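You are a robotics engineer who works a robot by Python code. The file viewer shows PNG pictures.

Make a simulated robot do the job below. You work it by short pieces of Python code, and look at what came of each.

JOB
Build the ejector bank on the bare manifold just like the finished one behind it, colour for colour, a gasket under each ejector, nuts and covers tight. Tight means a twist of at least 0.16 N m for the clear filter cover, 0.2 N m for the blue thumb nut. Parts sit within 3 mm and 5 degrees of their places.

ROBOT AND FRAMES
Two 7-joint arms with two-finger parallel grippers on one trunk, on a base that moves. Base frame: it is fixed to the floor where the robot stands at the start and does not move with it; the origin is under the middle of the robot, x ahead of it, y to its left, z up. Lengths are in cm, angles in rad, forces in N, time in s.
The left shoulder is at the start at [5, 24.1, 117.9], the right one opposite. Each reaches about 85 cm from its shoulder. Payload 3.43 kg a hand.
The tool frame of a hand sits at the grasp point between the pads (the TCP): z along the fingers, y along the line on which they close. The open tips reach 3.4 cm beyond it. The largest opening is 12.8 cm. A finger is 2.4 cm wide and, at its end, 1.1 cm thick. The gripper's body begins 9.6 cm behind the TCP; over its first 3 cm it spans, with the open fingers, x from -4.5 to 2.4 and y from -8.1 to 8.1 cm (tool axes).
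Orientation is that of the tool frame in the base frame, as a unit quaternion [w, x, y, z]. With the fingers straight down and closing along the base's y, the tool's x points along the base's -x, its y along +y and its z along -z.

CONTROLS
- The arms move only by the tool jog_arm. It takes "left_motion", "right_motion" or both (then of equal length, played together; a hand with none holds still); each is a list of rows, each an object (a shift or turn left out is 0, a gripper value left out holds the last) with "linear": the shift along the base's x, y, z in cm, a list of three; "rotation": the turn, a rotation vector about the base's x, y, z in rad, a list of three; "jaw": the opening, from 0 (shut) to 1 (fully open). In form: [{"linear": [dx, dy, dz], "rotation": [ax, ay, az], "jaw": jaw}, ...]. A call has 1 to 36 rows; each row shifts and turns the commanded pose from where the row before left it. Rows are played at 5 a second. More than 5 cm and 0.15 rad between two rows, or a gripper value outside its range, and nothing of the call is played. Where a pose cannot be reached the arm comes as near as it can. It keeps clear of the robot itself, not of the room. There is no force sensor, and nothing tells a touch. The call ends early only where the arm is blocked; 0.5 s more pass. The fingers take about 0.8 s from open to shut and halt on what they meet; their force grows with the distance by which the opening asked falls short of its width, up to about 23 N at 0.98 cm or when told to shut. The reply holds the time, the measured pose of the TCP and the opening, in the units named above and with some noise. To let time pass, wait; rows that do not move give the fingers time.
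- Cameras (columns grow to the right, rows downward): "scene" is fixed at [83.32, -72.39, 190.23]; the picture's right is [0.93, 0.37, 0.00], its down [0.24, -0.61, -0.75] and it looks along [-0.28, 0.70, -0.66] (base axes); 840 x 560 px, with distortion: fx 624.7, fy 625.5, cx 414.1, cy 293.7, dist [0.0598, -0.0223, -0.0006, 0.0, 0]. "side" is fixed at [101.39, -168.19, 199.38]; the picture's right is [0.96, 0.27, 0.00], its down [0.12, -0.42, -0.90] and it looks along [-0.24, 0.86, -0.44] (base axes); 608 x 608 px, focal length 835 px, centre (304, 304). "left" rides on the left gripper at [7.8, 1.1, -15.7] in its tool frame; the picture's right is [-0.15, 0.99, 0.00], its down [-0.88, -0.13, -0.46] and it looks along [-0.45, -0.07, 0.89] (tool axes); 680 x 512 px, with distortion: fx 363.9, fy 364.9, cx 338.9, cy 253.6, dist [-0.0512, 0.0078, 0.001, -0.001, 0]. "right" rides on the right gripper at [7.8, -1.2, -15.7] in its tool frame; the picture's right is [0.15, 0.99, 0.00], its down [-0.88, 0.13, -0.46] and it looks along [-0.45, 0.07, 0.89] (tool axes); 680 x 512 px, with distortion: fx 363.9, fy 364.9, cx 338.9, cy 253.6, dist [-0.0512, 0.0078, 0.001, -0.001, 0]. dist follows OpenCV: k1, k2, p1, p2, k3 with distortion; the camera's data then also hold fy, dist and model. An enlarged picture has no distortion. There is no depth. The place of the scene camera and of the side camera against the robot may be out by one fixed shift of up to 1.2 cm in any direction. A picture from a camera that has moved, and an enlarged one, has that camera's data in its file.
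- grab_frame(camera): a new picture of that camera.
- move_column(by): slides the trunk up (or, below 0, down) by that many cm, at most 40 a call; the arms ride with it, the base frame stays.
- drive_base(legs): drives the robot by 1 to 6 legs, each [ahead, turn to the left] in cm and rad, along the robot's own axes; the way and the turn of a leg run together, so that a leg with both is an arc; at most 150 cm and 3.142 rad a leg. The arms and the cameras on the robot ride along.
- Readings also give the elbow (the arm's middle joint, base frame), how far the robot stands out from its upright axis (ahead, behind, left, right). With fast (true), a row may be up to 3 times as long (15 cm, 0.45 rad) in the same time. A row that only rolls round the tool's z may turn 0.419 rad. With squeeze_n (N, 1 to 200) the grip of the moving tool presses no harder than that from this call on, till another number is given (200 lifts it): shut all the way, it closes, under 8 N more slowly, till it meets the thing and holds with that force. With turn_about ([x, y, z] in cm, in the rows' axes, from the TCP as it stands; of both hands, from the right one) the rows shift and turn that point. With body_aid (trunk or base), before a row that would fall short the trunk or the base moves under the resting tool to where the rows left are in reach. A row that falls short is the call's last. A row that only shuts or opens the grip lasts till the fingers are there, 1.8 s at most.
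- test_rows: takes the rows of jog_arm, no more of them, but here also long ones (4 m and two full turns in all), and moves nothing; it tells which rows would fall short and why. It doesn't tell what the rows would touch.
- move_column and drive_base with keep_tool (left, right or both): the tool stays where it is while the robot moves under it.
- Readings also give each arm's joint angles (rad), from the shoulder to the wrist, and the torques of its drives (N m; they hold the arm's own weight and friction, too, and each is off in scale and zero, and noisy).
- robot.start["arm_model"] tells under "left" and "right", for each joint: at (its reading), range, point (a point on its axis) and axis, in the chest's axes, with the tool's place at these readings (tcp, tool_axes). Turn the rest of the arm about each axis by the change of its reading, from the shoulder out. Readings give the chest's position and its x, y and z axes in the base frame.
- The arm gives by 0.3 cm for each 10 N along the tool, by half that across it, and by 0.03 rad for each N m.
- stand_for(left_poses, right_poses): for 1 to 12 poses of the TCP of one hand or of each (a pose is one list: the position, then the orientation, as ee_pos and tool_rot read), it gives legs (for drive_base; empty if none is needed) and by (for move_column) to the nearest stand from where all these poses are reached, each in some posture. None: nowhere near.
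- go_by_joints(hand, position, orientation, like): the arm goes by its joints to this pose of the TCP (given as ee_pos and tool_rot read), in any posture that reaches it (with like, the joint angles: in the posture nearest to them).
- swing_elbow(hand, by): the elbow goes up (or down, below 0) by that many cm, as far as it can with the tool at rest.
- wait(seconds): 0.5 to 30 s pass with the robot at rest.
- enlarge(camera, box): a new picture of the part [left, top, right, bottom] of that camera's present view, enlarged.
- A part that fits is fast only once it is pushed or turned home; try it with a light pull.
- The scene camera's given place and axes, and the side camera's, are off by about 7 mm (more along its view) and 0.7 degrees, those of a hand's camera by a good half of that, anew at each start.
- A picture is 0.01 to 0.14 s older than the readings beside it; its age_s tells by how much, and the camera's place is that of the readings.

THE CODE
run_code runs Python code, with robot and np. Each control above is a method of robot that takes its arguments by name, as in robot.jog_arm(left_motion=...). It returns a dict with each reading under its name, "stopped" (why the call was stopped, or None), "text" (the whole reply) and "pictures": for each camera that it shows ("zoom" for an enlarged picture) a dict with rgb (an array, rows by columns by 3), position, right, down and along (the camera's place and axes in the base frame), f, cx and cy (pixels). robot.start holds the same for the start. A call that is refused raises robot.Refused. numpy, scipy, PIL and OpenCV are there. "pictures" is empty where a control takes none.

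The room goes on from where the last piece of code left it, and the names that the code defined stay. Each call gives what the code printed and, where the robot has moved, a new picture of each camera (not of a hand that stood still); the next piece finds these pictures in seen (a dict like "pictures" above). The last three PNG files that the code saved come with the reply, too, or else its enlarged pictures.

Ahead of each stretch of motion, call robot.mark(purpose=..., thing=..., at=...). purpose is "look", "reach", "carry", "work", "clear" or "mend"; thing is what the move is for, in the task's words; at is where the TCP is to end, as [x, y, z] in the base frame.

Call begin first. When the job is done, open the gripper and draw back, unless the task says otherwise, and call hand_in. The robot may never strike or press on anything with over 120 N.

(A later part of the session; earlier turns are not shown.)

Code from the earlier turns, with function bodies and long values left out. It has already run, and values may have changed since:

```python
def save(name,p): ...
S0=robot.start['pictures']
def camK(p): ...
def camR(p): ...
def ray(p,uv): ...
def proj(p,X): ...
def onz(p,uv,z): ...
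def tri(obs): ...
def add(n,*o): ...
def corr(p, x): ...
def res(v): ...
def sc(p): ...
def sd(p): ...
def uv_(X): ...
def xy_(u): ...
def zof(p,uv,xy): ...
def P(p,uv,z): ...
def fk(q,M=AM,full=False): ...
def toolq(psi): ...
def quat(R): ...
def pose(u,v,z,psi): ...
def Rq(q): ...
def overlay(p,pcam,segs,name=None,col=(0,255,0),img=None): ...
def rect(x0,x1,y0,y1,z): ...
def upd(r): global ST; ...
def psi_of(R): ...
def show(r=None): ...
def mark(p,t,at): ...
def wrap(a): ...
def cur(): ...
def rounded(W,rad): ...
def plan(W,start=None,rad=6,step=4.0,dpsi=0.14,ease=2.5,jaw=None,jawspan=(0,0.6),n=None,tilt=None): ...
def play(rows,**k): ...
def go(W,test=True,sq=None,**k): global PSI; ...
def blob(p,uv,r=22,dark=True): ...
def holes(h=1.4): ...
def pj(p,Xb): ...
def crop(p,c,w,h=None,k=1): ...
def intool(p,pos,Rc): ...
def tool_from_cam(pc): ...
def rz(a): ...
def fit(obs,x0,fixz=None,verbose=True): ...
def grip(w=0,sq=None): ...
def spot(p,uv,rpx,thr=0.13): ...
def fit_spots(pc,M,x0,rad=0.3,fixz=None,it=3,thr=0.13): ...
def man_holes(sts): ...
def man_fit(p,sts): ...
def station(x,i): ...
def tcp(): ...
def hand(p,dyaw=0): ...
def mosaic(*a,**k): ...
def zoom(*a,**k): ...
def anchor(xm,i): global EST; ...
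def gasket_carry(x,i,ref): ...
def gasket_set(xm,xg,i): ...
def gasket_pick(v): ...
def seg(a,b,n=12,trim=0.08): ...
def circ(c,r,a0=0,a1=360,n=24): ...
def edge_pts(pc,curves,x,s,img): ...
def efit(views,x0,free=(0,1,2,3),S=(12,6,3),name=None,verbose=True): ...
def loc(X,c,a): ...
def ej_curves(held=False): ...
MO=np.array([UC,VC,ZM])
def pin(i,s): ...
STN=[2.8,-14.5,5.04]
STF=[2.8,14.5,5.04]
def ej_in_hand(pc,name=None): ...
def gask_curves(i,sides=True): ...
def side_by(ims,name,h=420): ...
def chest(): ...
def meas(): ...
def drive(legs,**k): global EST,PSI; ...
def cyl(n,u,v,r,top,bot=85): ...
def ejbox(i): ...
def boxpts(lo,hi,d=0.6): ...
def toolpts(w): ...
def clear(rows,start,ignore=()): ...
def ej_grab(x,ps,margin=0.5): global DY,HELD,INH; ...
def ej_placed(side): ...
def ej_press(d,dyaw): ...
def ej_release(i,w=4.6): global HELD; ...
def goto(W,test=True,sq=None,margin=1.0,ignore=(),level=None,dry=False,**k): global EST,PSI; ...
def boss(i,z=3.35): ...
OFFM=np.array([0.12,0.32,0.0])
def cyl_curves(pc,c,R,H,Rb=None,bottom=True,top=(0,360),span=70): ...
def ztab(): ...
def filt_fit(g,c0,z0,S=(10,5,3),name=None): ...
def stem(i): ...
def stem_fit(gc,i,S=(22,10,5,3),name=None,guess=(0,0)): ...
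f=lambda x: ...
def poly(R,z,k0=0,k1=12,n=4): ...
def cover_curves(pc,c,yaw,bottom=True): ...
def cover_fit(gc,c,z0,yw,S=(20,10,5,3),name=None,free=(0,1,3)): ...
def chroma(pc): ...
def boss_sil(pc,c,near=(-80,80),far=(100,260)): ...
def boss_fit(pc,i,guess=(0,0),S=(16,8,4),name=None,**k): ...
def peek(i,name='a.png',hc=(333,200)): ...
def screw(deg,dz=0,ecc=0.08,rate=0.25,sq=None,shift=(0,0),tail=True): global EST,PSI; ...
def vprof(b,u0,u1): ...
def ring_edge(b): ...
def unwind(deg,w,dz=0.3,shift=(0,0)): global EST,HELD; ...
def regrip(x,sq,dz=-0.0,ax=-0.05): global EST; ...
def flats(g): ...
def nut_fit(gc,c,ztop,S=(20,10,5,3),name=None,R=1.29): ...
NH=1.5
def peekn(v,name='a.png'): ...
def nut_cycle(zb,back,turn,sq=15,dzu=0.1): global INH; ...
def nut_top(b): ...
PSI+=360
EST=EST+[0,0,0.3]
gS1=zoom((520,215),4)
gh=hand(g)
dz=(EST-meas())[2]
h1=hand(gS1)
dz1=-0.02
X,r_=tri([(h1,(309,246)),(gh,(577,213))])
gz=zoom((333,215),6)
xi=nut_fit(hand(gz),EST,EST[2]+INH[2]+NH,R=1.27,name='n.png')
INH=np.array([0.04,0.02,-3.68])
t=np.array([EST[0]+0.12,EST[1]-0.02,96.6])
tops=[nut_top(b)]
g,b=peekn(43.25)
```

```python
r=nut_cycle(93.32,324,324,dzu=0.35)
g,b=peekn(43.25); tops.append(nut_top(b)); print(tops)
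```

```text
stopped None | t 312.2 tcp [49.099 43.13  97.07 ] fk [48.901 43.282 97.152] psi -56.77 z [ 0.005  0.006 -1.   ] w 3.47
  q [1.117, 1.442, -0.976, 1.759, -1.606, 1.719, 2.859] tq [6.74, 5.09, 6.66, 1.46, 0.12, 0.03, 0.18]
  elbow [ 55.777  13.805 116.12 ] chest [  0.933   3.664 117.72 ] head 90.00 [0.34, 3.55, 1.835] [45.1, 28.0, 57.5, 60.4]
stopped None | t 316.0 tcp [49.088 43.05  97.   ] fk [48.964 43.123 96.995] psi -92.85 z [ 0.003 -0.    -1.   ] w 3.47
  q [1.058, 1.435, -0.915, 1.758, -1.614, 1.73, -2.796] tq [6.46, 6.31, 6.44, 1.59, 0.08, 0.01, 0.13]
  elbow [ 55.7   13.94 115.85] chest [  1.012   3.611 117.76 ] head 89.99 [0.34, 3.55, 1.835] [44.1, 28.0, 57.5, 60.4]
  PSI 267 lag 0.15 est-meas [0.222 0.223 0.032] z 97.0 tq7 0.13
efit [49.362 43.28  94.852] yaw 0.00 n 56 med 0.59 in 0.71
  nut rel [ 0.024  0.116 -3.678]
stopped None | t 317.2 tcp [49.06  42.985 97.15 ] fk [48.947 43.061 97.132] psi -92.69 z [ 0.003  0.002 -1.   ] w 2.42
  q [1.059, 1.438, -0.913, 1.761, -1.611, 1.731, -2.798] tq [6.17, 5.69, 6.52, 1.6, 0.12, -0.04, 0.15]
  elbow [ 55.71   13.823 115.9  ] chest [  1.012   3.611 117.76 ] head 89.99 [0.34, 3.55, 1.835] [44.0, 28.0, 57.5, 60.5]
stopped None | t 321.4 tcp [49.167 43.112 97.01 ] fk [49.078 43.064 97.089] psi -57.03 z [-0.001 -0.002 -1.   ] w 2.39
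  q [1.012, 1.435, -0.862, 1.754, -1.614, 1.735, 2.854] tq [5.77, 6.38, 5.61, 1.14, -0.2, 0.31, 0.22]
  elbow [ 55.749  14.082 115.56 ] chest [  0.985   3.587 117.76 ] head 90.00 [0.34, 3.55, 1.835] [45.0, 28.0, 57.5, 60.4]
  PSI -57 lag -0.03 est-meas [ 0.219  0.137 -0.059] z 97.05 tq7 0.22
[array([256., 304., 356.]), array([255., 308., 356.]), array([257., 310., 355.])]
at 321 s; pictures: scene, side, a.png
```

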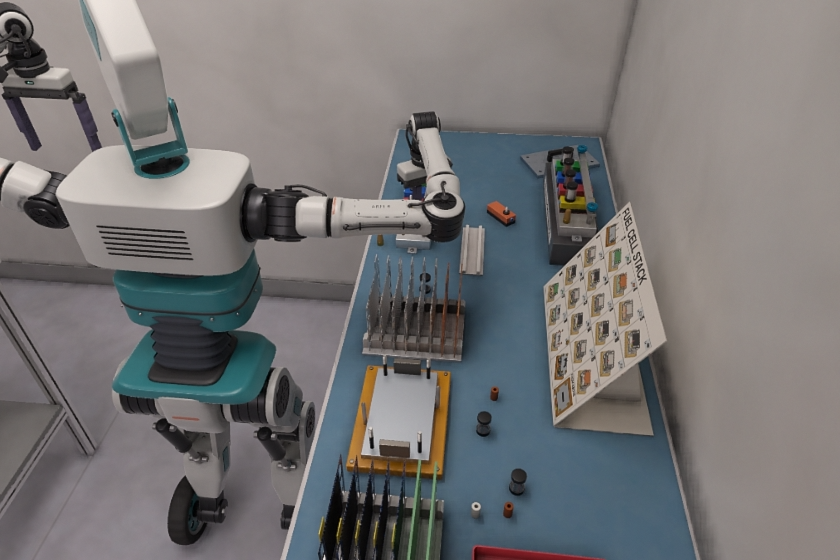

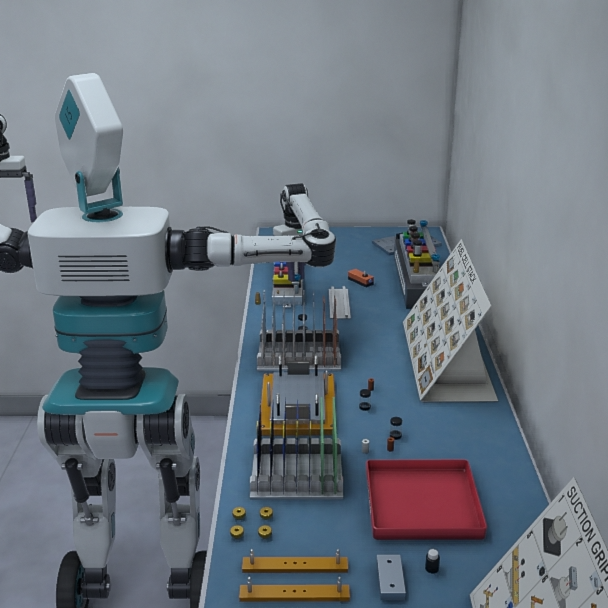

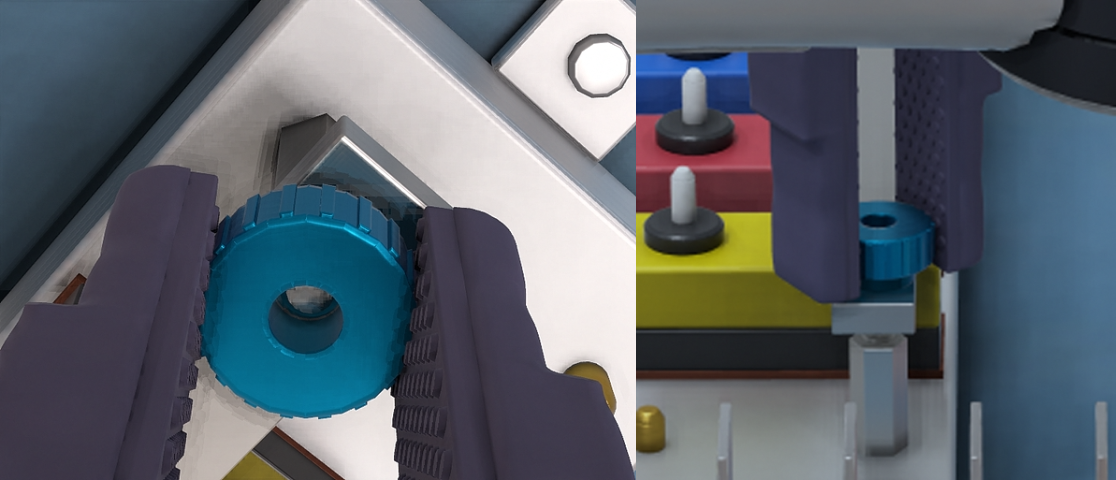

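```python
X,r_=tri([(h1,(484,52)),(gh,(391,179))]); print('bar near top corner',uv_(X),r_)
cs=proj(sd(S0['side']),xy_([48,46,92]))[0]; bs=zoom(cs,10,'side')
cc=proj(sc(S0['scene']),xy_([48,46,92]))[0]; bc=zoom(cc,12,'scene')
side_by([bs,bc],'a.png',600)
```

```text
bar near top corner [48.216 41.714 93.285] [0.029527851946020617, 0.0295278519460186]
at 321 s; pictures: a.png
```

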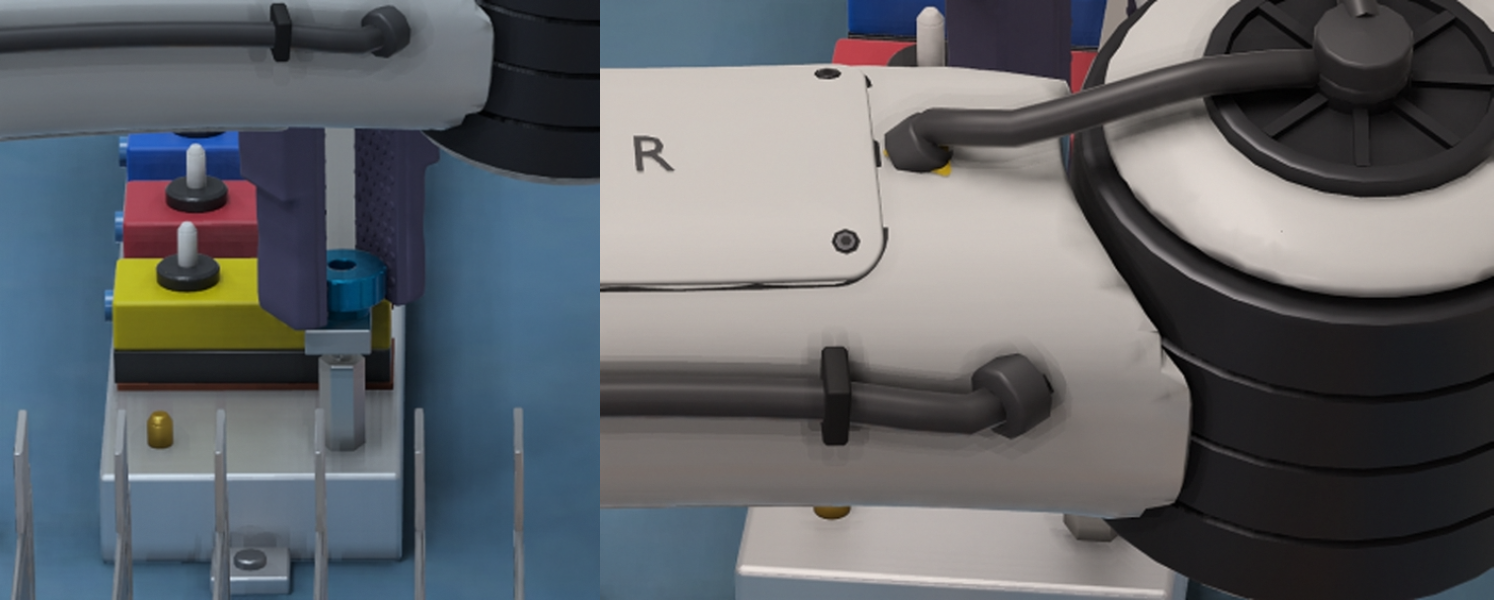

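```python
HELD=None; EST=meas()+OFFM
mark('mend','far thumb nut: slacken it so that the clamp bar lies flat',[49.1,72.3,96.4])
play([{'jaw':4.2/12.8},{'linear':[0,0,0.3]}]); EST=EST+[0,0,0.3]
goto([[EST[0],EST[1],100.3,PSI]],ignore=('bar','studN'),margin=0.3)
cyl('nutN',49.15,43.25,1.35,94.9,92)
g,b=peekn(43.25); bN0=b; print(nut_top(b))
drive([[14,0]])
goto([[49.1,66,100.3,-64],[49.1,72.3,100,-68],[49.1,72.3,98.6,-68]],rad=2,margin=0.3)
g=zoom((333,200),5); x=nut_fit(hand(g),[49.1,72.3],92.48+NH+(EST-meas())[2],R=1.27,name='n.png'); print(x[:2]-EST[:2])
```

```text
stopped None | t 322.7 tcp [49.24  42.926 97.35 ] fk [49.103 43.007 97.305] psi -56.67 z [ 0.005  0.004 -1.   ] w 4.13
  q [1.016, 1.435, -0.859, 1.758, -1.616, 1.744, 2.852] tq [6.87, 6.32, 6.63, 1.8, 0.13, 0.09, 0.2]
  elbow [ 55.702  14.178 116.09 ] chest [  1.012   3.611 117.76 ] head 89.99 [0.34, 3.55, 1.835] [45.0, 28.0, 57.5, 60.5]
  rows 3 clearance [(2.7, 'ej0'), (5.4, 'manifold'), (5.6, 'stem0'), (7.4, 'ej1')]
stopped None | t 323.6 tcp [ 49.221  42.931 100.27 ] fk [ 49.165  43.018 100.274] psi -56.67 z [ 0.005  0.004 -1.   ] w 4.13
  q [1.073, 1.417, -0.819, 1.744, -1.606, 1.838, 2.852] tq [6.69, 5.23, 6.32, 1.23, 0.09, 0.06, 0.16]
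  elbow [ 55.768  14.419 116.19 ] chest [  1.012   3.611 117.76 ] head 89.99 [0.34, 3.55, 1.835] [45.0, 28.0, 57.5, 60.4]
  est [ 49.242  43.408 100.3  ] est-meas [0.049 0.433 0.028]
[258. 307. 354.]
stopped None | t 325.2 tcp [ 49.257  57.221 100.06 ] fk [ 49.268  57.377 100.326] psi -56.56 z [ 0.005  0.004 -1.   ] w 4.13
  q [1.073, 1.415, -0.819, 1.744, -1.606, 1.838, 2.852] tq [6.33, 5.69, 6.41, 1.41, 0.05, 0.06, 0.14]
  elbow [ 55.462  28.823 116.18 ] chest [  1.192  17.935 117.85 ] head 89.99 [-3.64, 17.59, 1.838] [45.0, 28.0, 57.5, 60.4]
  est [ 49.343  57.747 100.246] -56.82811266146074 vs meas [0.081 0.448 0.054]
  rows 7 clearance [(0.3, 'stem3'), (1.1, 'nutF'), (1.7, 'studF'), (2.7, 'bar')]
stopped None | t 327.7 tcp [49.063 71.885 98.69 ] fk [49.238 71.967 98.856] psi -67.55 z [ 0.01   0.002 -1.   ] w 4.13
  q [1.314, 0.901, -0.904, 1.066, -1.958, 1.883, 2.8] tq [11.98, 3.14, 5.05, 3.13, 0.09, -0.01, 0.1]
  elbow [ 48.47   42.876 113.71 ] chest [  1.2    17.963 117.85 ] head 89.99 [-3.92, 17.36, 1.838] [58.7, 28.0, 57.5, 54.9]
  est [49.1 72.3 98.6] est-meas [-0.05   0.374 -0.173]
efit [48.977 72.6   93.807] yaw 0.00 n 56 med 1.95 in 0.36
[-0.123  0.3  ]
at 328 s; pictures: scene, right, left, side, a.png, n.png
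```

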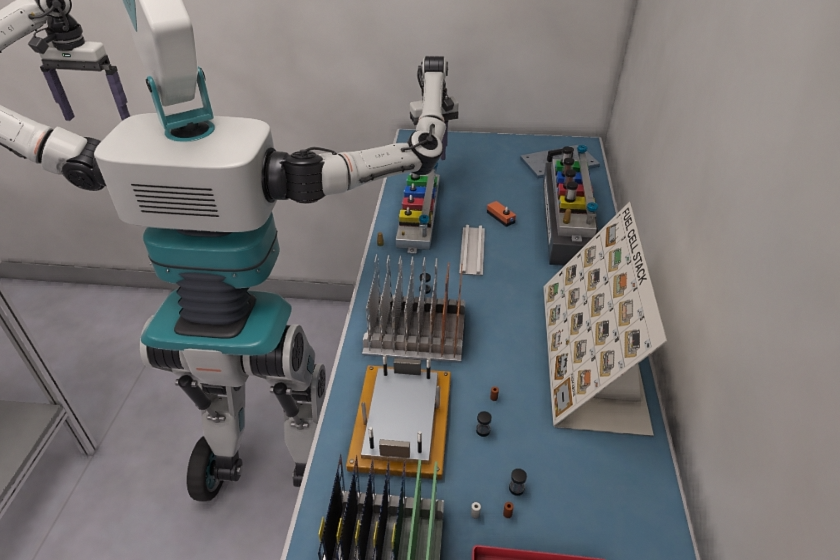

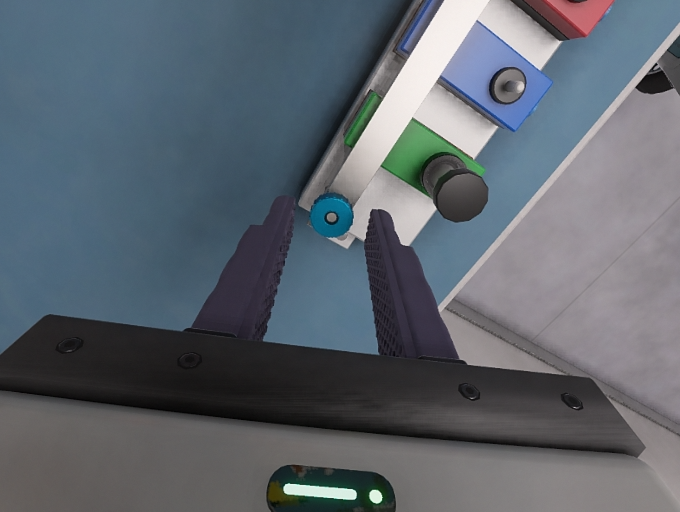

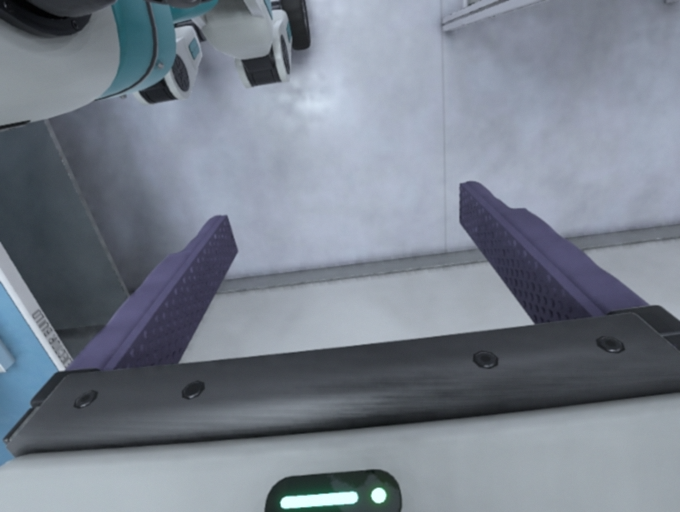

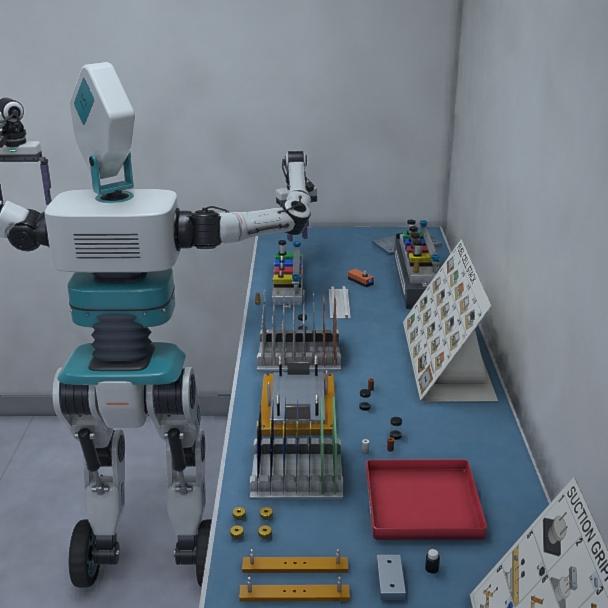

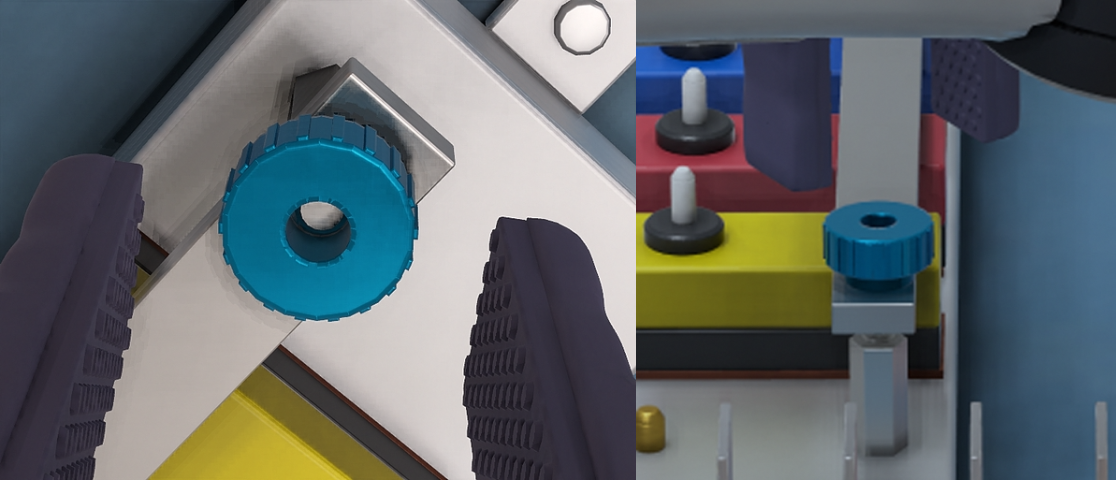

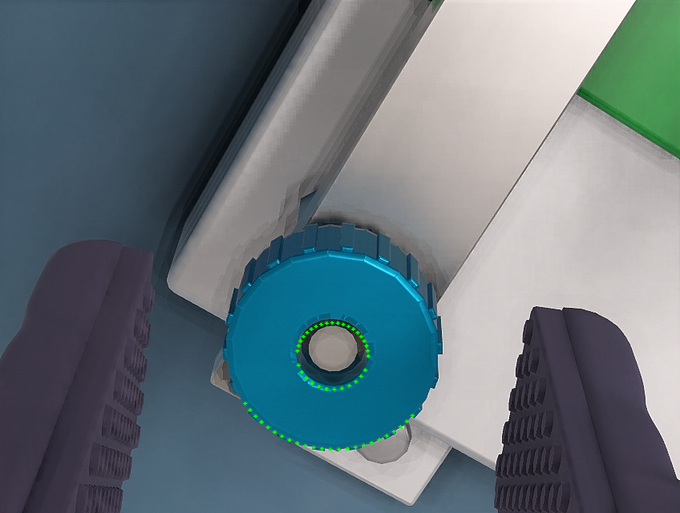

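```python
t=np.array([x[0]+0.045,x[1]-0.11,96.28+(EST-meas())[2]])
goto([[t[0],t[1],97.6,-68],[*t,-68]],rad=0.5,margin=-5,jaw=3.5)
grip(0,200)
g0=zoom((333,215),5)
r=screw(-60,dz=0.0,ecc=0.03,rate=0.15)
g1=zoom((333,215),5); c=proj(sd(S0['side']),xy_([49.15,43.25,94]))[0]; b=zoom(c,16,'side'); print(nut_top(b)); side_by([g0,g1,b],'a.png',480)
```

```text
rows 3 clearance [(0.1, 'nutF'), (0.3, 'bar'), (0.8, 'studF'), (1.8, 'stem3')]
stopped None | t 328.8 tcp [49.014 72.084 96.2  ] fk [49.096 72.157 96.257] psi -67.55 z [ 0.007  0.002 -1.   ] w 3.47
  q [1.264, 0.899, -0.909, 1.065, -1.958, 1.831, 2.8] tq [11.7, 3.79, 5.15, 3.49, 0.11, -0.07, 0.2]
  elbow [ 48.556  42.656 112.95 ] chest [  1.187  17.956 117.85 ] head 90.00 [-3.93, 17.36, 1.838] [59.0, 28.0, 57.5, 54.8]
  est [49.022 72.49  96.107] est-meas [-0.032  0.369 -0.122]
stopped None | t 329.3 tcp [49.002 72.077 96.23 ] fk [49.075 72.158 96.267] psi -67.55 z [ 0.007  0.002 -1.   ] w 2.46
  q [1.264, 0.899, -0.909, 1.065, -1.957, 1.831, 2.8] tq [11.67, 3.56, 4.7, 3.37, -0.04, -0.06, 0.19]
  elbow [ 48.556  42.656 112.95 ] chest [  1.187  17.956 117.85 ] head 90.00 [-3.93, 17.36, 1.838] [58.9, 28.0, 57.5, 54.8]
stopped None | t 331.3 tcp [49.014 71.97  96.22 ] fk [49.201 72.038 96.257] psi -7.97 z [ 0.005  0.005 -1.   ] w 2.34
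  q [1.297, 0.922, -0.983, 1.073, -1.904, 1.803, 1.773] tq [11.87, 1.78, 4.75, 3.58, 0.49, 0.13, 0.01]
  elbow [ 48.68   42.695 113.52 ] chest [  1.231  17.965 117.85 ] head 89.99 [-3.92, 17.36, 1.838] [60.8, 28.0, 57.5, 57.9]
  PSI -8 lag 0.03 est-meas [-0.104  0.462 -0.132] z 96.24 tq7 0.01
[259. 309. 381.]
at 332 s; pictures: scene, right, side, a.png
```

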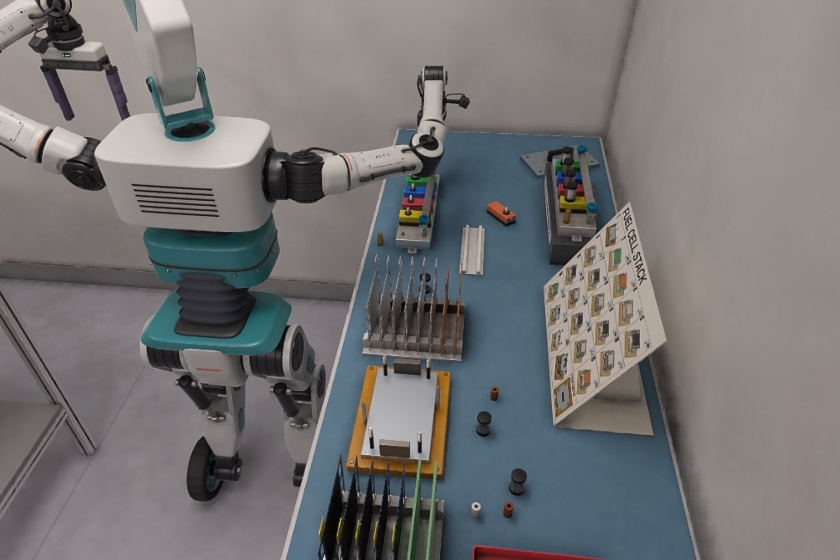

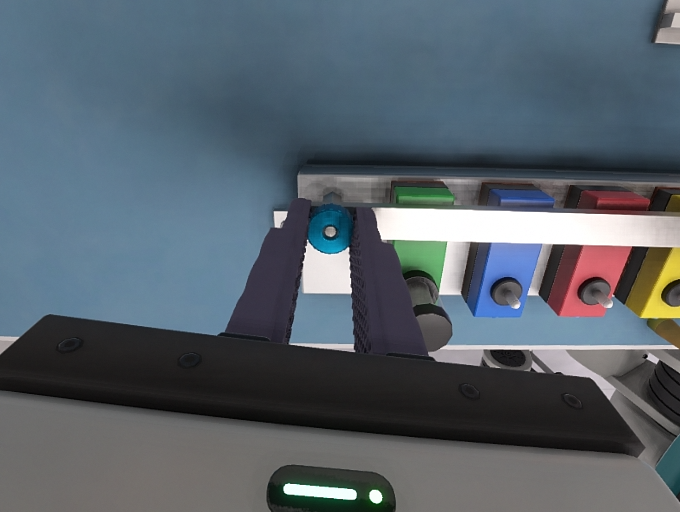

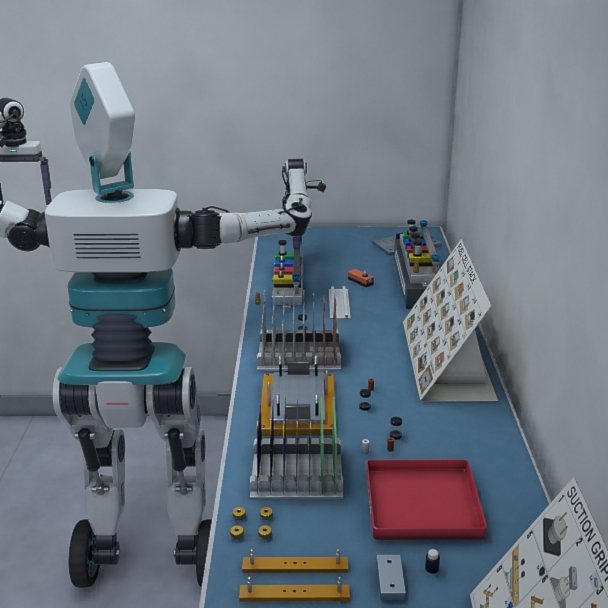

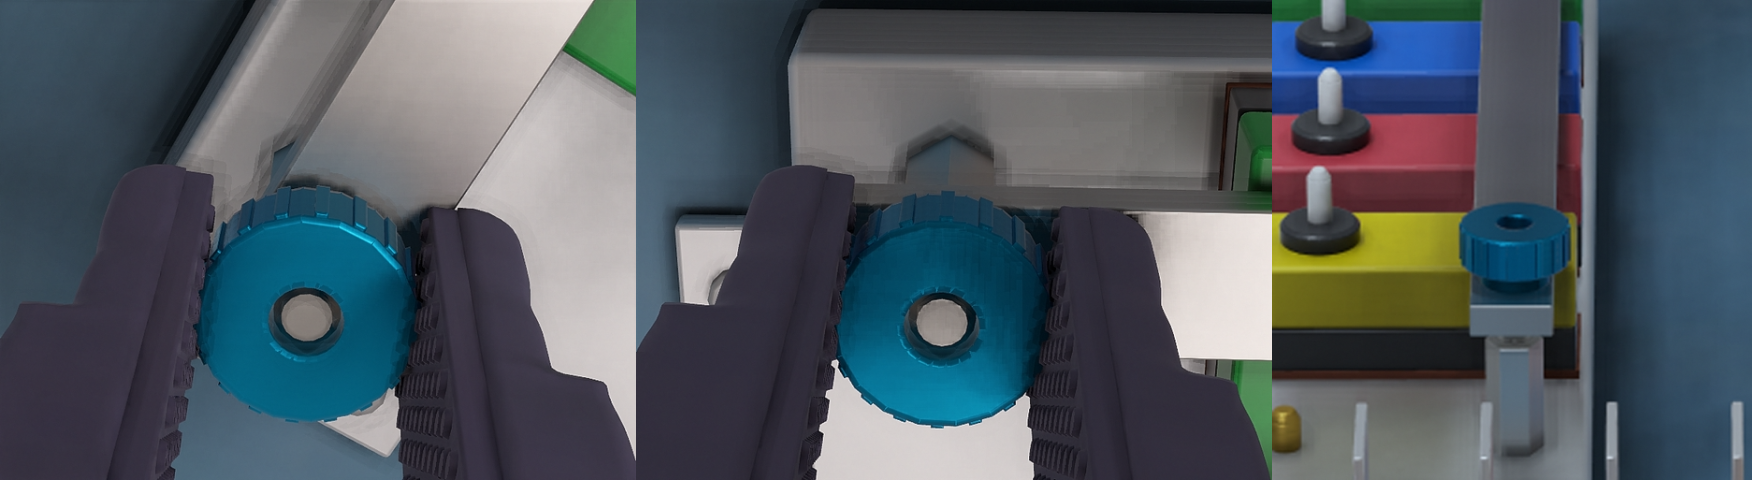

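```python
r=screw(-120,dz=0.04,ecc=0.03,rate=0.2)
g2=zoom((333,215),5); b=zoom(c,16,'side'); print(nut_top(b)); side_by([g1,g2,b],'a.png',480)
```

```text
stopped None | t 337.6 tcp [49.014 71.97  96.26 ] fk [49.179 72.052 96.308] psi 112.34 z [-0.006  0.002 -1.   ] w 2.33
  q [1.36, 0.941, -1.103, 1.063, -1.824, 1.763, -0.321] tq [10.61, 1.77, 4.69, 3.46, 0.74, 0.42, 0.08]
  elbow [ 49.297  42.486 114.55 ] chest [  1.209  17.961 117.85 ] head 89.99 [-3.93, 17.36, 1.838] [63.2, 28.0, 57.5, 54.9]
  PSI 112 lag 0.34 est-meas [-0.052  0.423 -0.137] z 96.28 tq7 0.08
[263. 313. 361.]
at 338 s; pictures: scene, right, side, a.png
```

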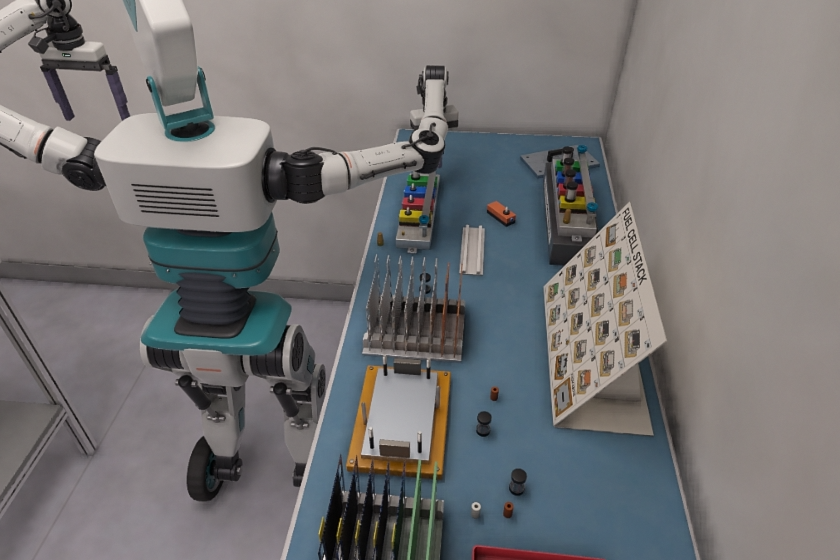

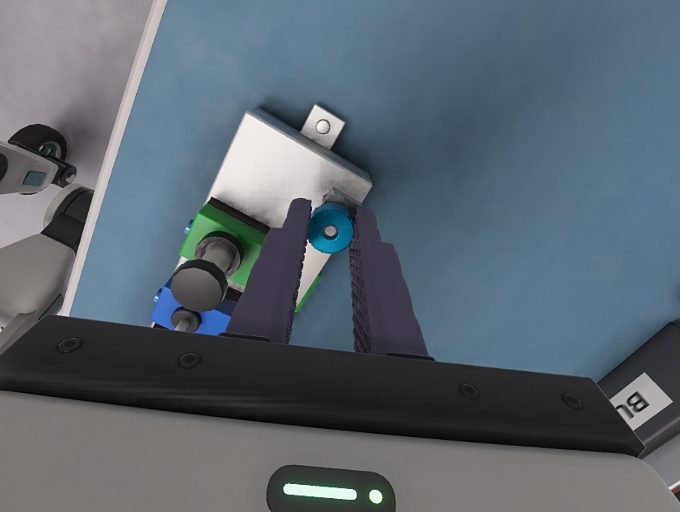

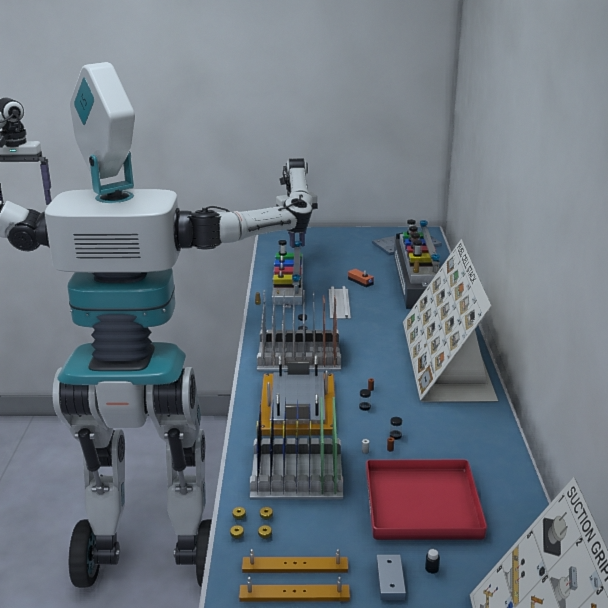

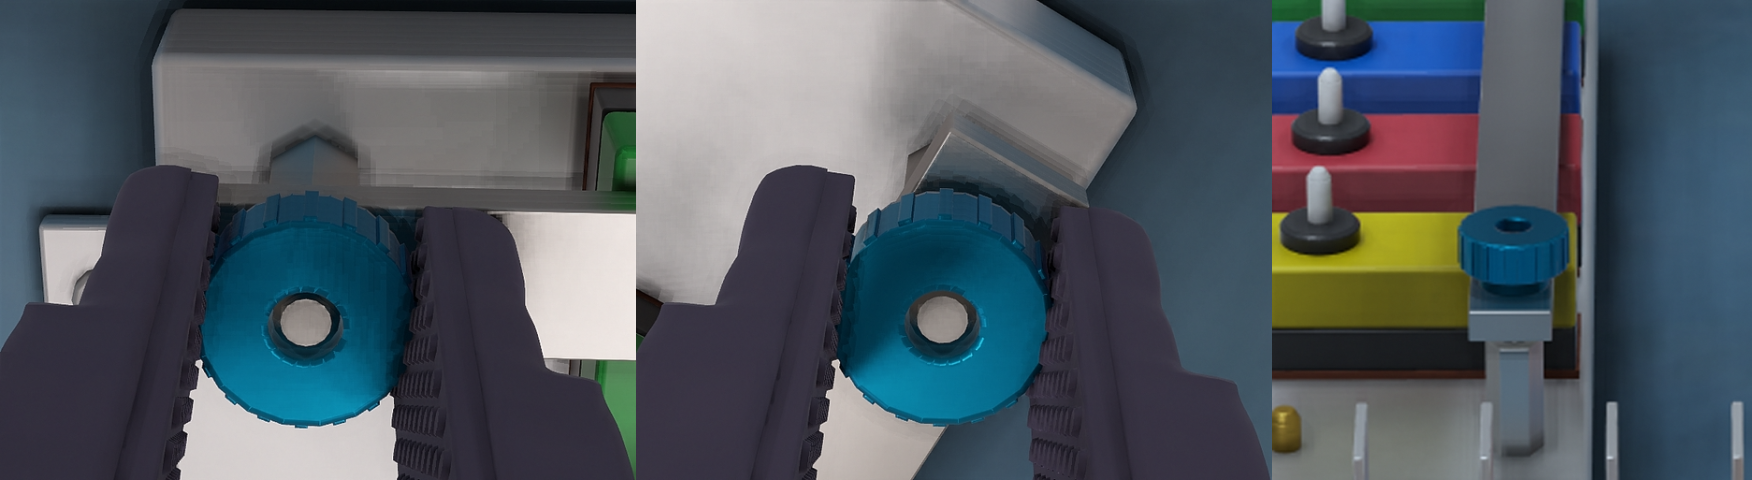

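```python
r=screw(-146,dz=0.06,ecc=0.03,rate=0.25)
g3=zoom((333,215),5); b=zoom(c,16,'side'); print(nut_top(b)); side_by([g2,g3,b],'a.png',480)
```

```text
stopped None | t 340.3 tcp [48.976 72.022 96.26 ] fk [49.173 72.064 96.319] psi -101.95 z [ 0.003 -0.001 -1.   ] w 2.33
  q [1.419, 0.953, -1.215, 1.063, -1.765, 1.73, -2.855] tq [11.51, 1.2, 4.69, 2.15, 0.4, 0.7, 0.08]
  elbow [ 49.454  42.339 115.67 ] chest [  1.195  17.985 117.85 ] head 90.00 [-3.93, 17.36, 1.838] [58.9, 28.0, 57.5, 54.8]
  PSI 258 lag 0.05 est-meas [-0.035  0.448 -0.083] z 96.29 tq7 0.08
[263. 317. 373.]
at 340 s; pictures: scene, right, side, a.png
```

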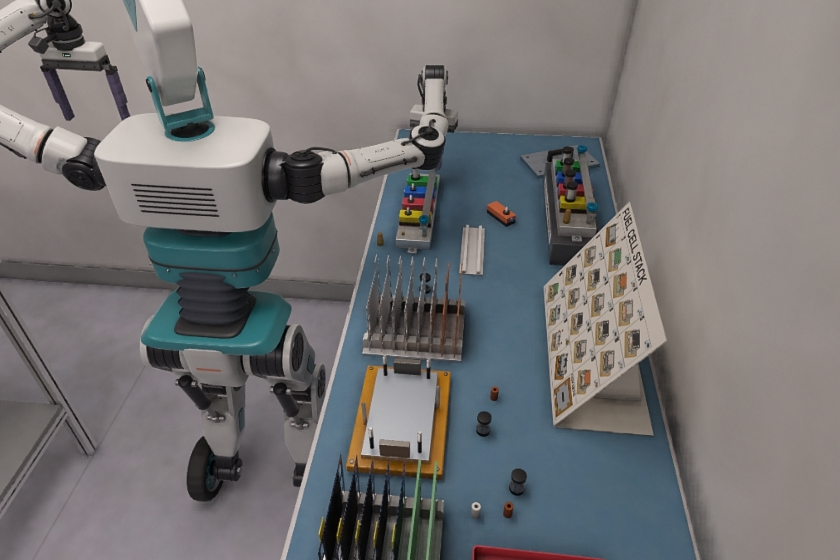

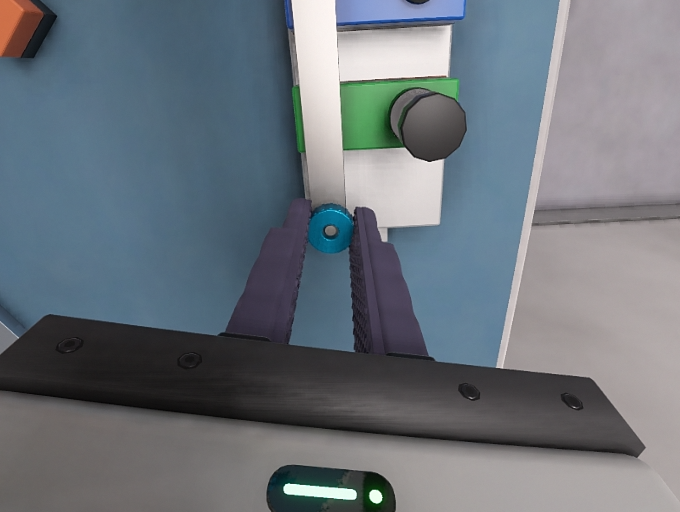

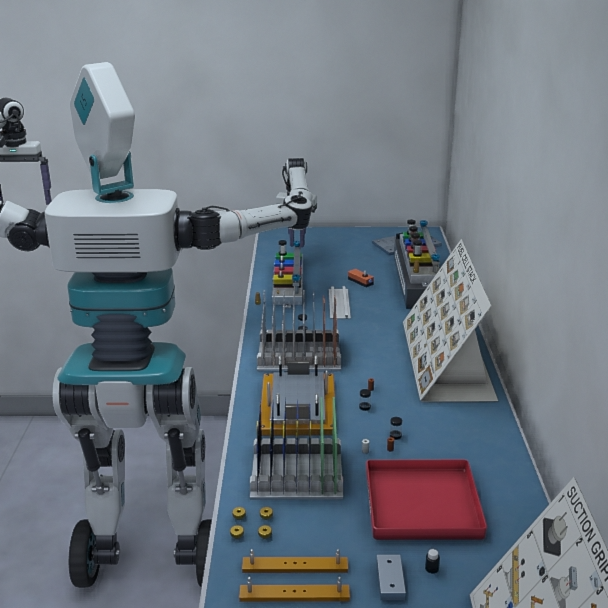

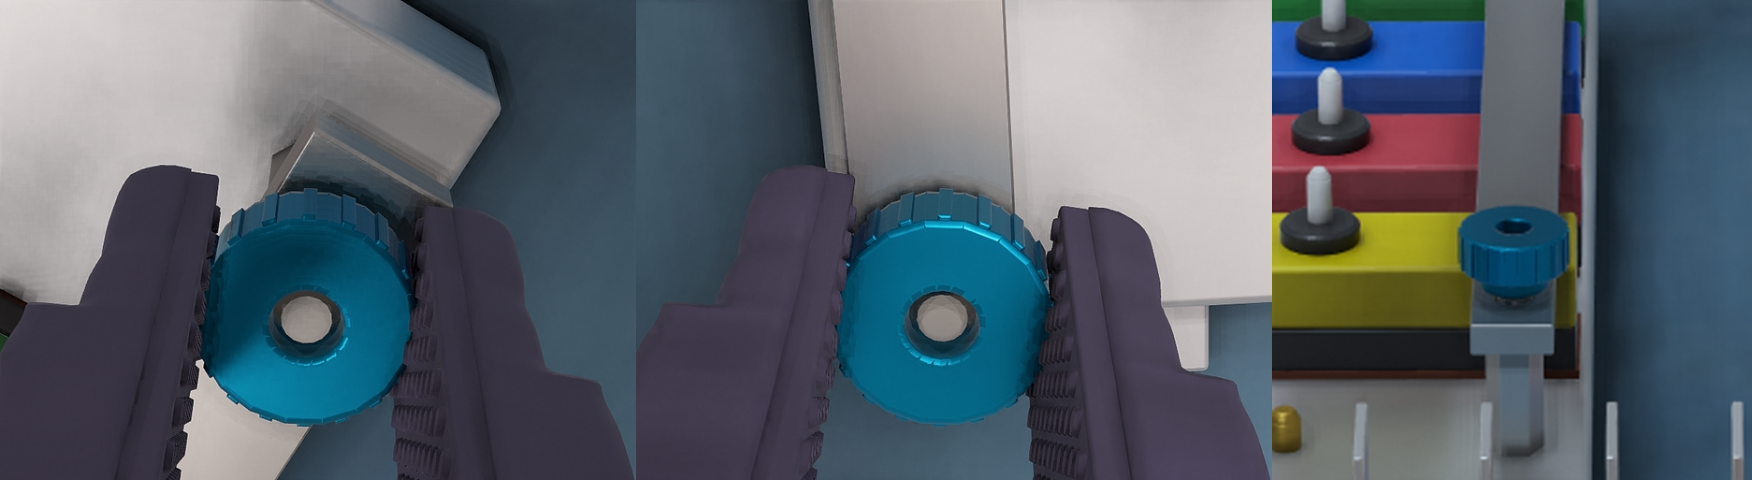

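```python
HELD=None
play([{'jaw':3.5/12.8,'linear':[0,0,0.1]},{'linear':[0,0,0.1]},{'jaw':3.5/12.8}]); EST=EST+[0,0,0.2]
screw(215,rate=0.40,ecc=0.03)
g=zoom((333,215),5); x=nut_fit(hand(g),EST,92.58+NH+(EST-meas())[2],R=1.27); rel=loc(x[:3]-[0,0,NH],tcp(),PSI); print('  nut rel',rel); assert np.abs(rel[:2]).max()<0.6
regrip(x,20,dz=float(np.clip(3.8+rel[2],-0.3,0.3)))
r=screw(-215,dz=0.08,ecc=0.03,rate=0.28)
g4=zoom((333,215),5); b=zoom(c,16,'side'); print(nut_top(b)); side_by([g4,b],'a.png',480)
```

```text
stopped None | t 340.9 tcp [48.912 71.936 96.27 ] fk [49.157 71.975 96.453] psi -101.79 z [ 0.003 -0.001 -1.   ] w 3.54
  q [1.421, 0.955, -1.215, 1.066, -1.763, 1.733, -2.855] tq [12.24, 1.27, 5.45, 2.14, 0.02, -0.01, 0.22]
  elbow [ 49.454  42.339 115.67 ] chest [  1.19   17.966 117.85 ] head 89.99 [-3.93, 17.35, 1.838] [58.8, 28.0, 57.5, 54.9]
stopped None | t 343.6 tcp [48.903 71.98  96.45 ] fk [49.046 72.095 96.5  ] psi 43.12 z [-0.001  0.004 -1.   ] w 3.54
  q [1.326, 0.93, -1.031, 1.07, -1.868, 1.789, 0.885] tq [12.03, 2.61, 5.12, 2.8, 0.06, -0.05, 0.12]
  elbow [ 49.316  42.097 113.76 ] chest [  1.19   17.966 117.85 ] head 90.00 [-3.93, 17.36, 1.838] [62.5, 28.0, 57.5, 54.9]
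  PSI 43 lag 0.12 est-meas [ 0.037  0.404 -0.068] z 96.47 tq7 0.12
efit [49.015 72.345 94.012] yaw 0.00 n 56 med 1.37 in 0.46
  nut rel [-0.063 -0.073 -3.895]
stopped None | t 345.0 tcp [49.049 71.909 96.14 ] fk [49.137 71.996 96.305] psi 43.12 z [-0.003  0.005 -1.   ] w 2.5
  q [1.321, 0.934, -1.031, 1.073, -1.866, 1.785, 0.885] tq [11.68, 3.41, 5.25, 3.04, 0.0, 0.07, 0.21]
  elbow [ 49.124  42.46  113.87 ] chest [  1.19   17.966 117.85 ] head 89.99 [-3.93, 17.36, 1.838] [62.4, 28.0, 57.5, 55.0]
stopped None | t 348.4 tcp [49.081 72.025 96.4  ] fk [48.977 72.096 96.305] psi -101.71 z [ 0.004  0.    -1.   ] w 2.42
  q [1.421, 0.949, -1.213, 1.061, -1.768, 1.731, -2.857] tq [12.89, 2.42, 5.78, 2.43, 0.25, 0.55, 0.11]
  elbow [ 49.467  42.274 115.32 ] chest [  1.103  17.876 117.73 ] head 90.00 [-3.93, 17.35, 1.838] [58.9, 28.0, 57.5, 54.8]
  PSI 258 lag 0.29 est-meas [0.051 0.368 0.04 ] z 96.35 tq7 0.11
[263. 318. 374.]
at 348 s; pictures: scene, side, a.png
```

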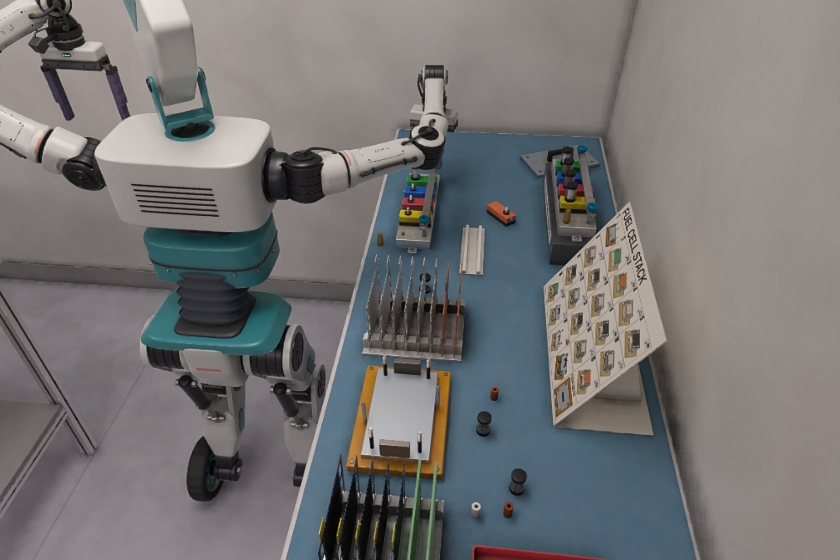

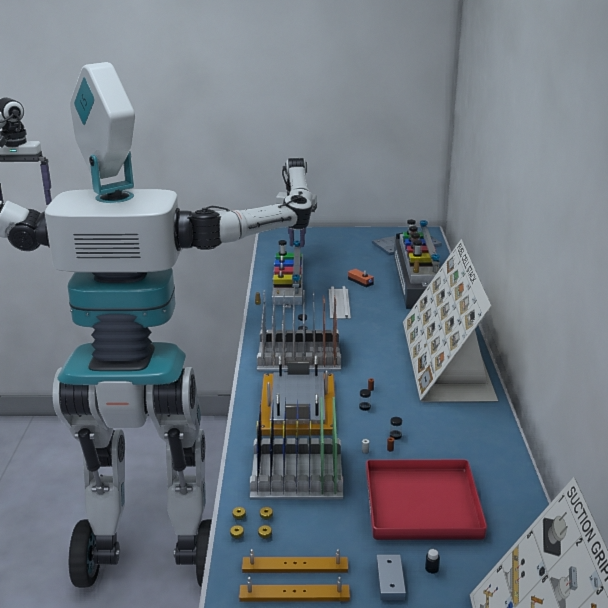

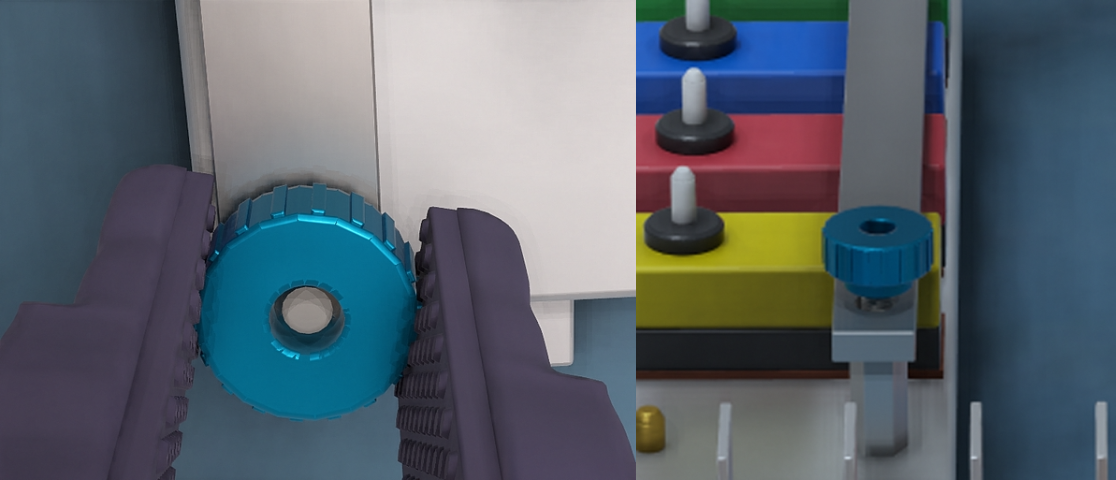

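```python
HELD=None; EST=meas()+OFFM
mark('reach','blue thumb nut on the near stud',[49.2,43.3,97.0])
play([{'jaw':3.8/12.8,'linear':[0,0,0.1]},{'linear':[0,0,0.2]}]); EST=EST+[0,0,0.3]
goto([[EST[0],EST[1],101.8,258],[49.3,52,101.8,262],[49.25,43.3,101,263],[49.25,43.3,99.2,263]],rad=2.5,margin=0.2,ignore=('bar','studF','nutF'))
g=zoom((333,200),5); x=nut_fit(hand(g),[49.25,43.3],93.2+NH+(EST-meas())[2],R=1.27,name='n.png'); print(x[:2]-EST[:2])
```

```text
stopped None | t 349.2 tcp [49.05 71.95 96.83] fk [49.102 71.901 96.788] psi -101.71 z [ 0.004  0.    -1.   ] w 3.87
  q [1.428, 0.955, -1.211, 1.066, -1.766, 1.74, -2.857] tq [12.17, 1.44, 5.28, 2.16, 0.09, 0.02, 0.14]
  elbow [ 49.692  42.223 115.83 ] chest [  1.083  17.84  117.73 ] head 89.99 [-3.92, 17.36, 1.838] [58.8, 28.0, 57.5, 54.9]
  rows 12 clearance [(1.0, 'nutN'), (1.9, 'stem3'), (2.2, 'studN'), (3.0, 'ej3')]
stopped None | t 352.0 tcp [49.22  42.735 99.47 ] fk [49.268 42.678 99.45 ] psi -96.76 z [ 0.004 -0.002 -1.   ] w 3.87
  q [1.372, 1.955, -1.234, 2.187, -1.426, 1.655, -2.773] tq [0.36, 2.23, 5.72, 0.26, 0.1, 0.1, 0.16]
  elbow [ 54.462  13.427 120.24 ] chest [  1.086  17.849 117.74 ] head 90.00 [-3.93, 17.36, 1.838] [29.5, 28.0, 57.5, 59.4]
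  est [49.25 43.3  99.2 ] est-meas [ 0.006  0.594 -0.26 ]
efit [49.134 43.647 94.44 ] yaw 0.00 n 56 med 1.33 in 0.45
[-0.116  0.347]
at 352 s; pictures: scene, right, side, n.png
```

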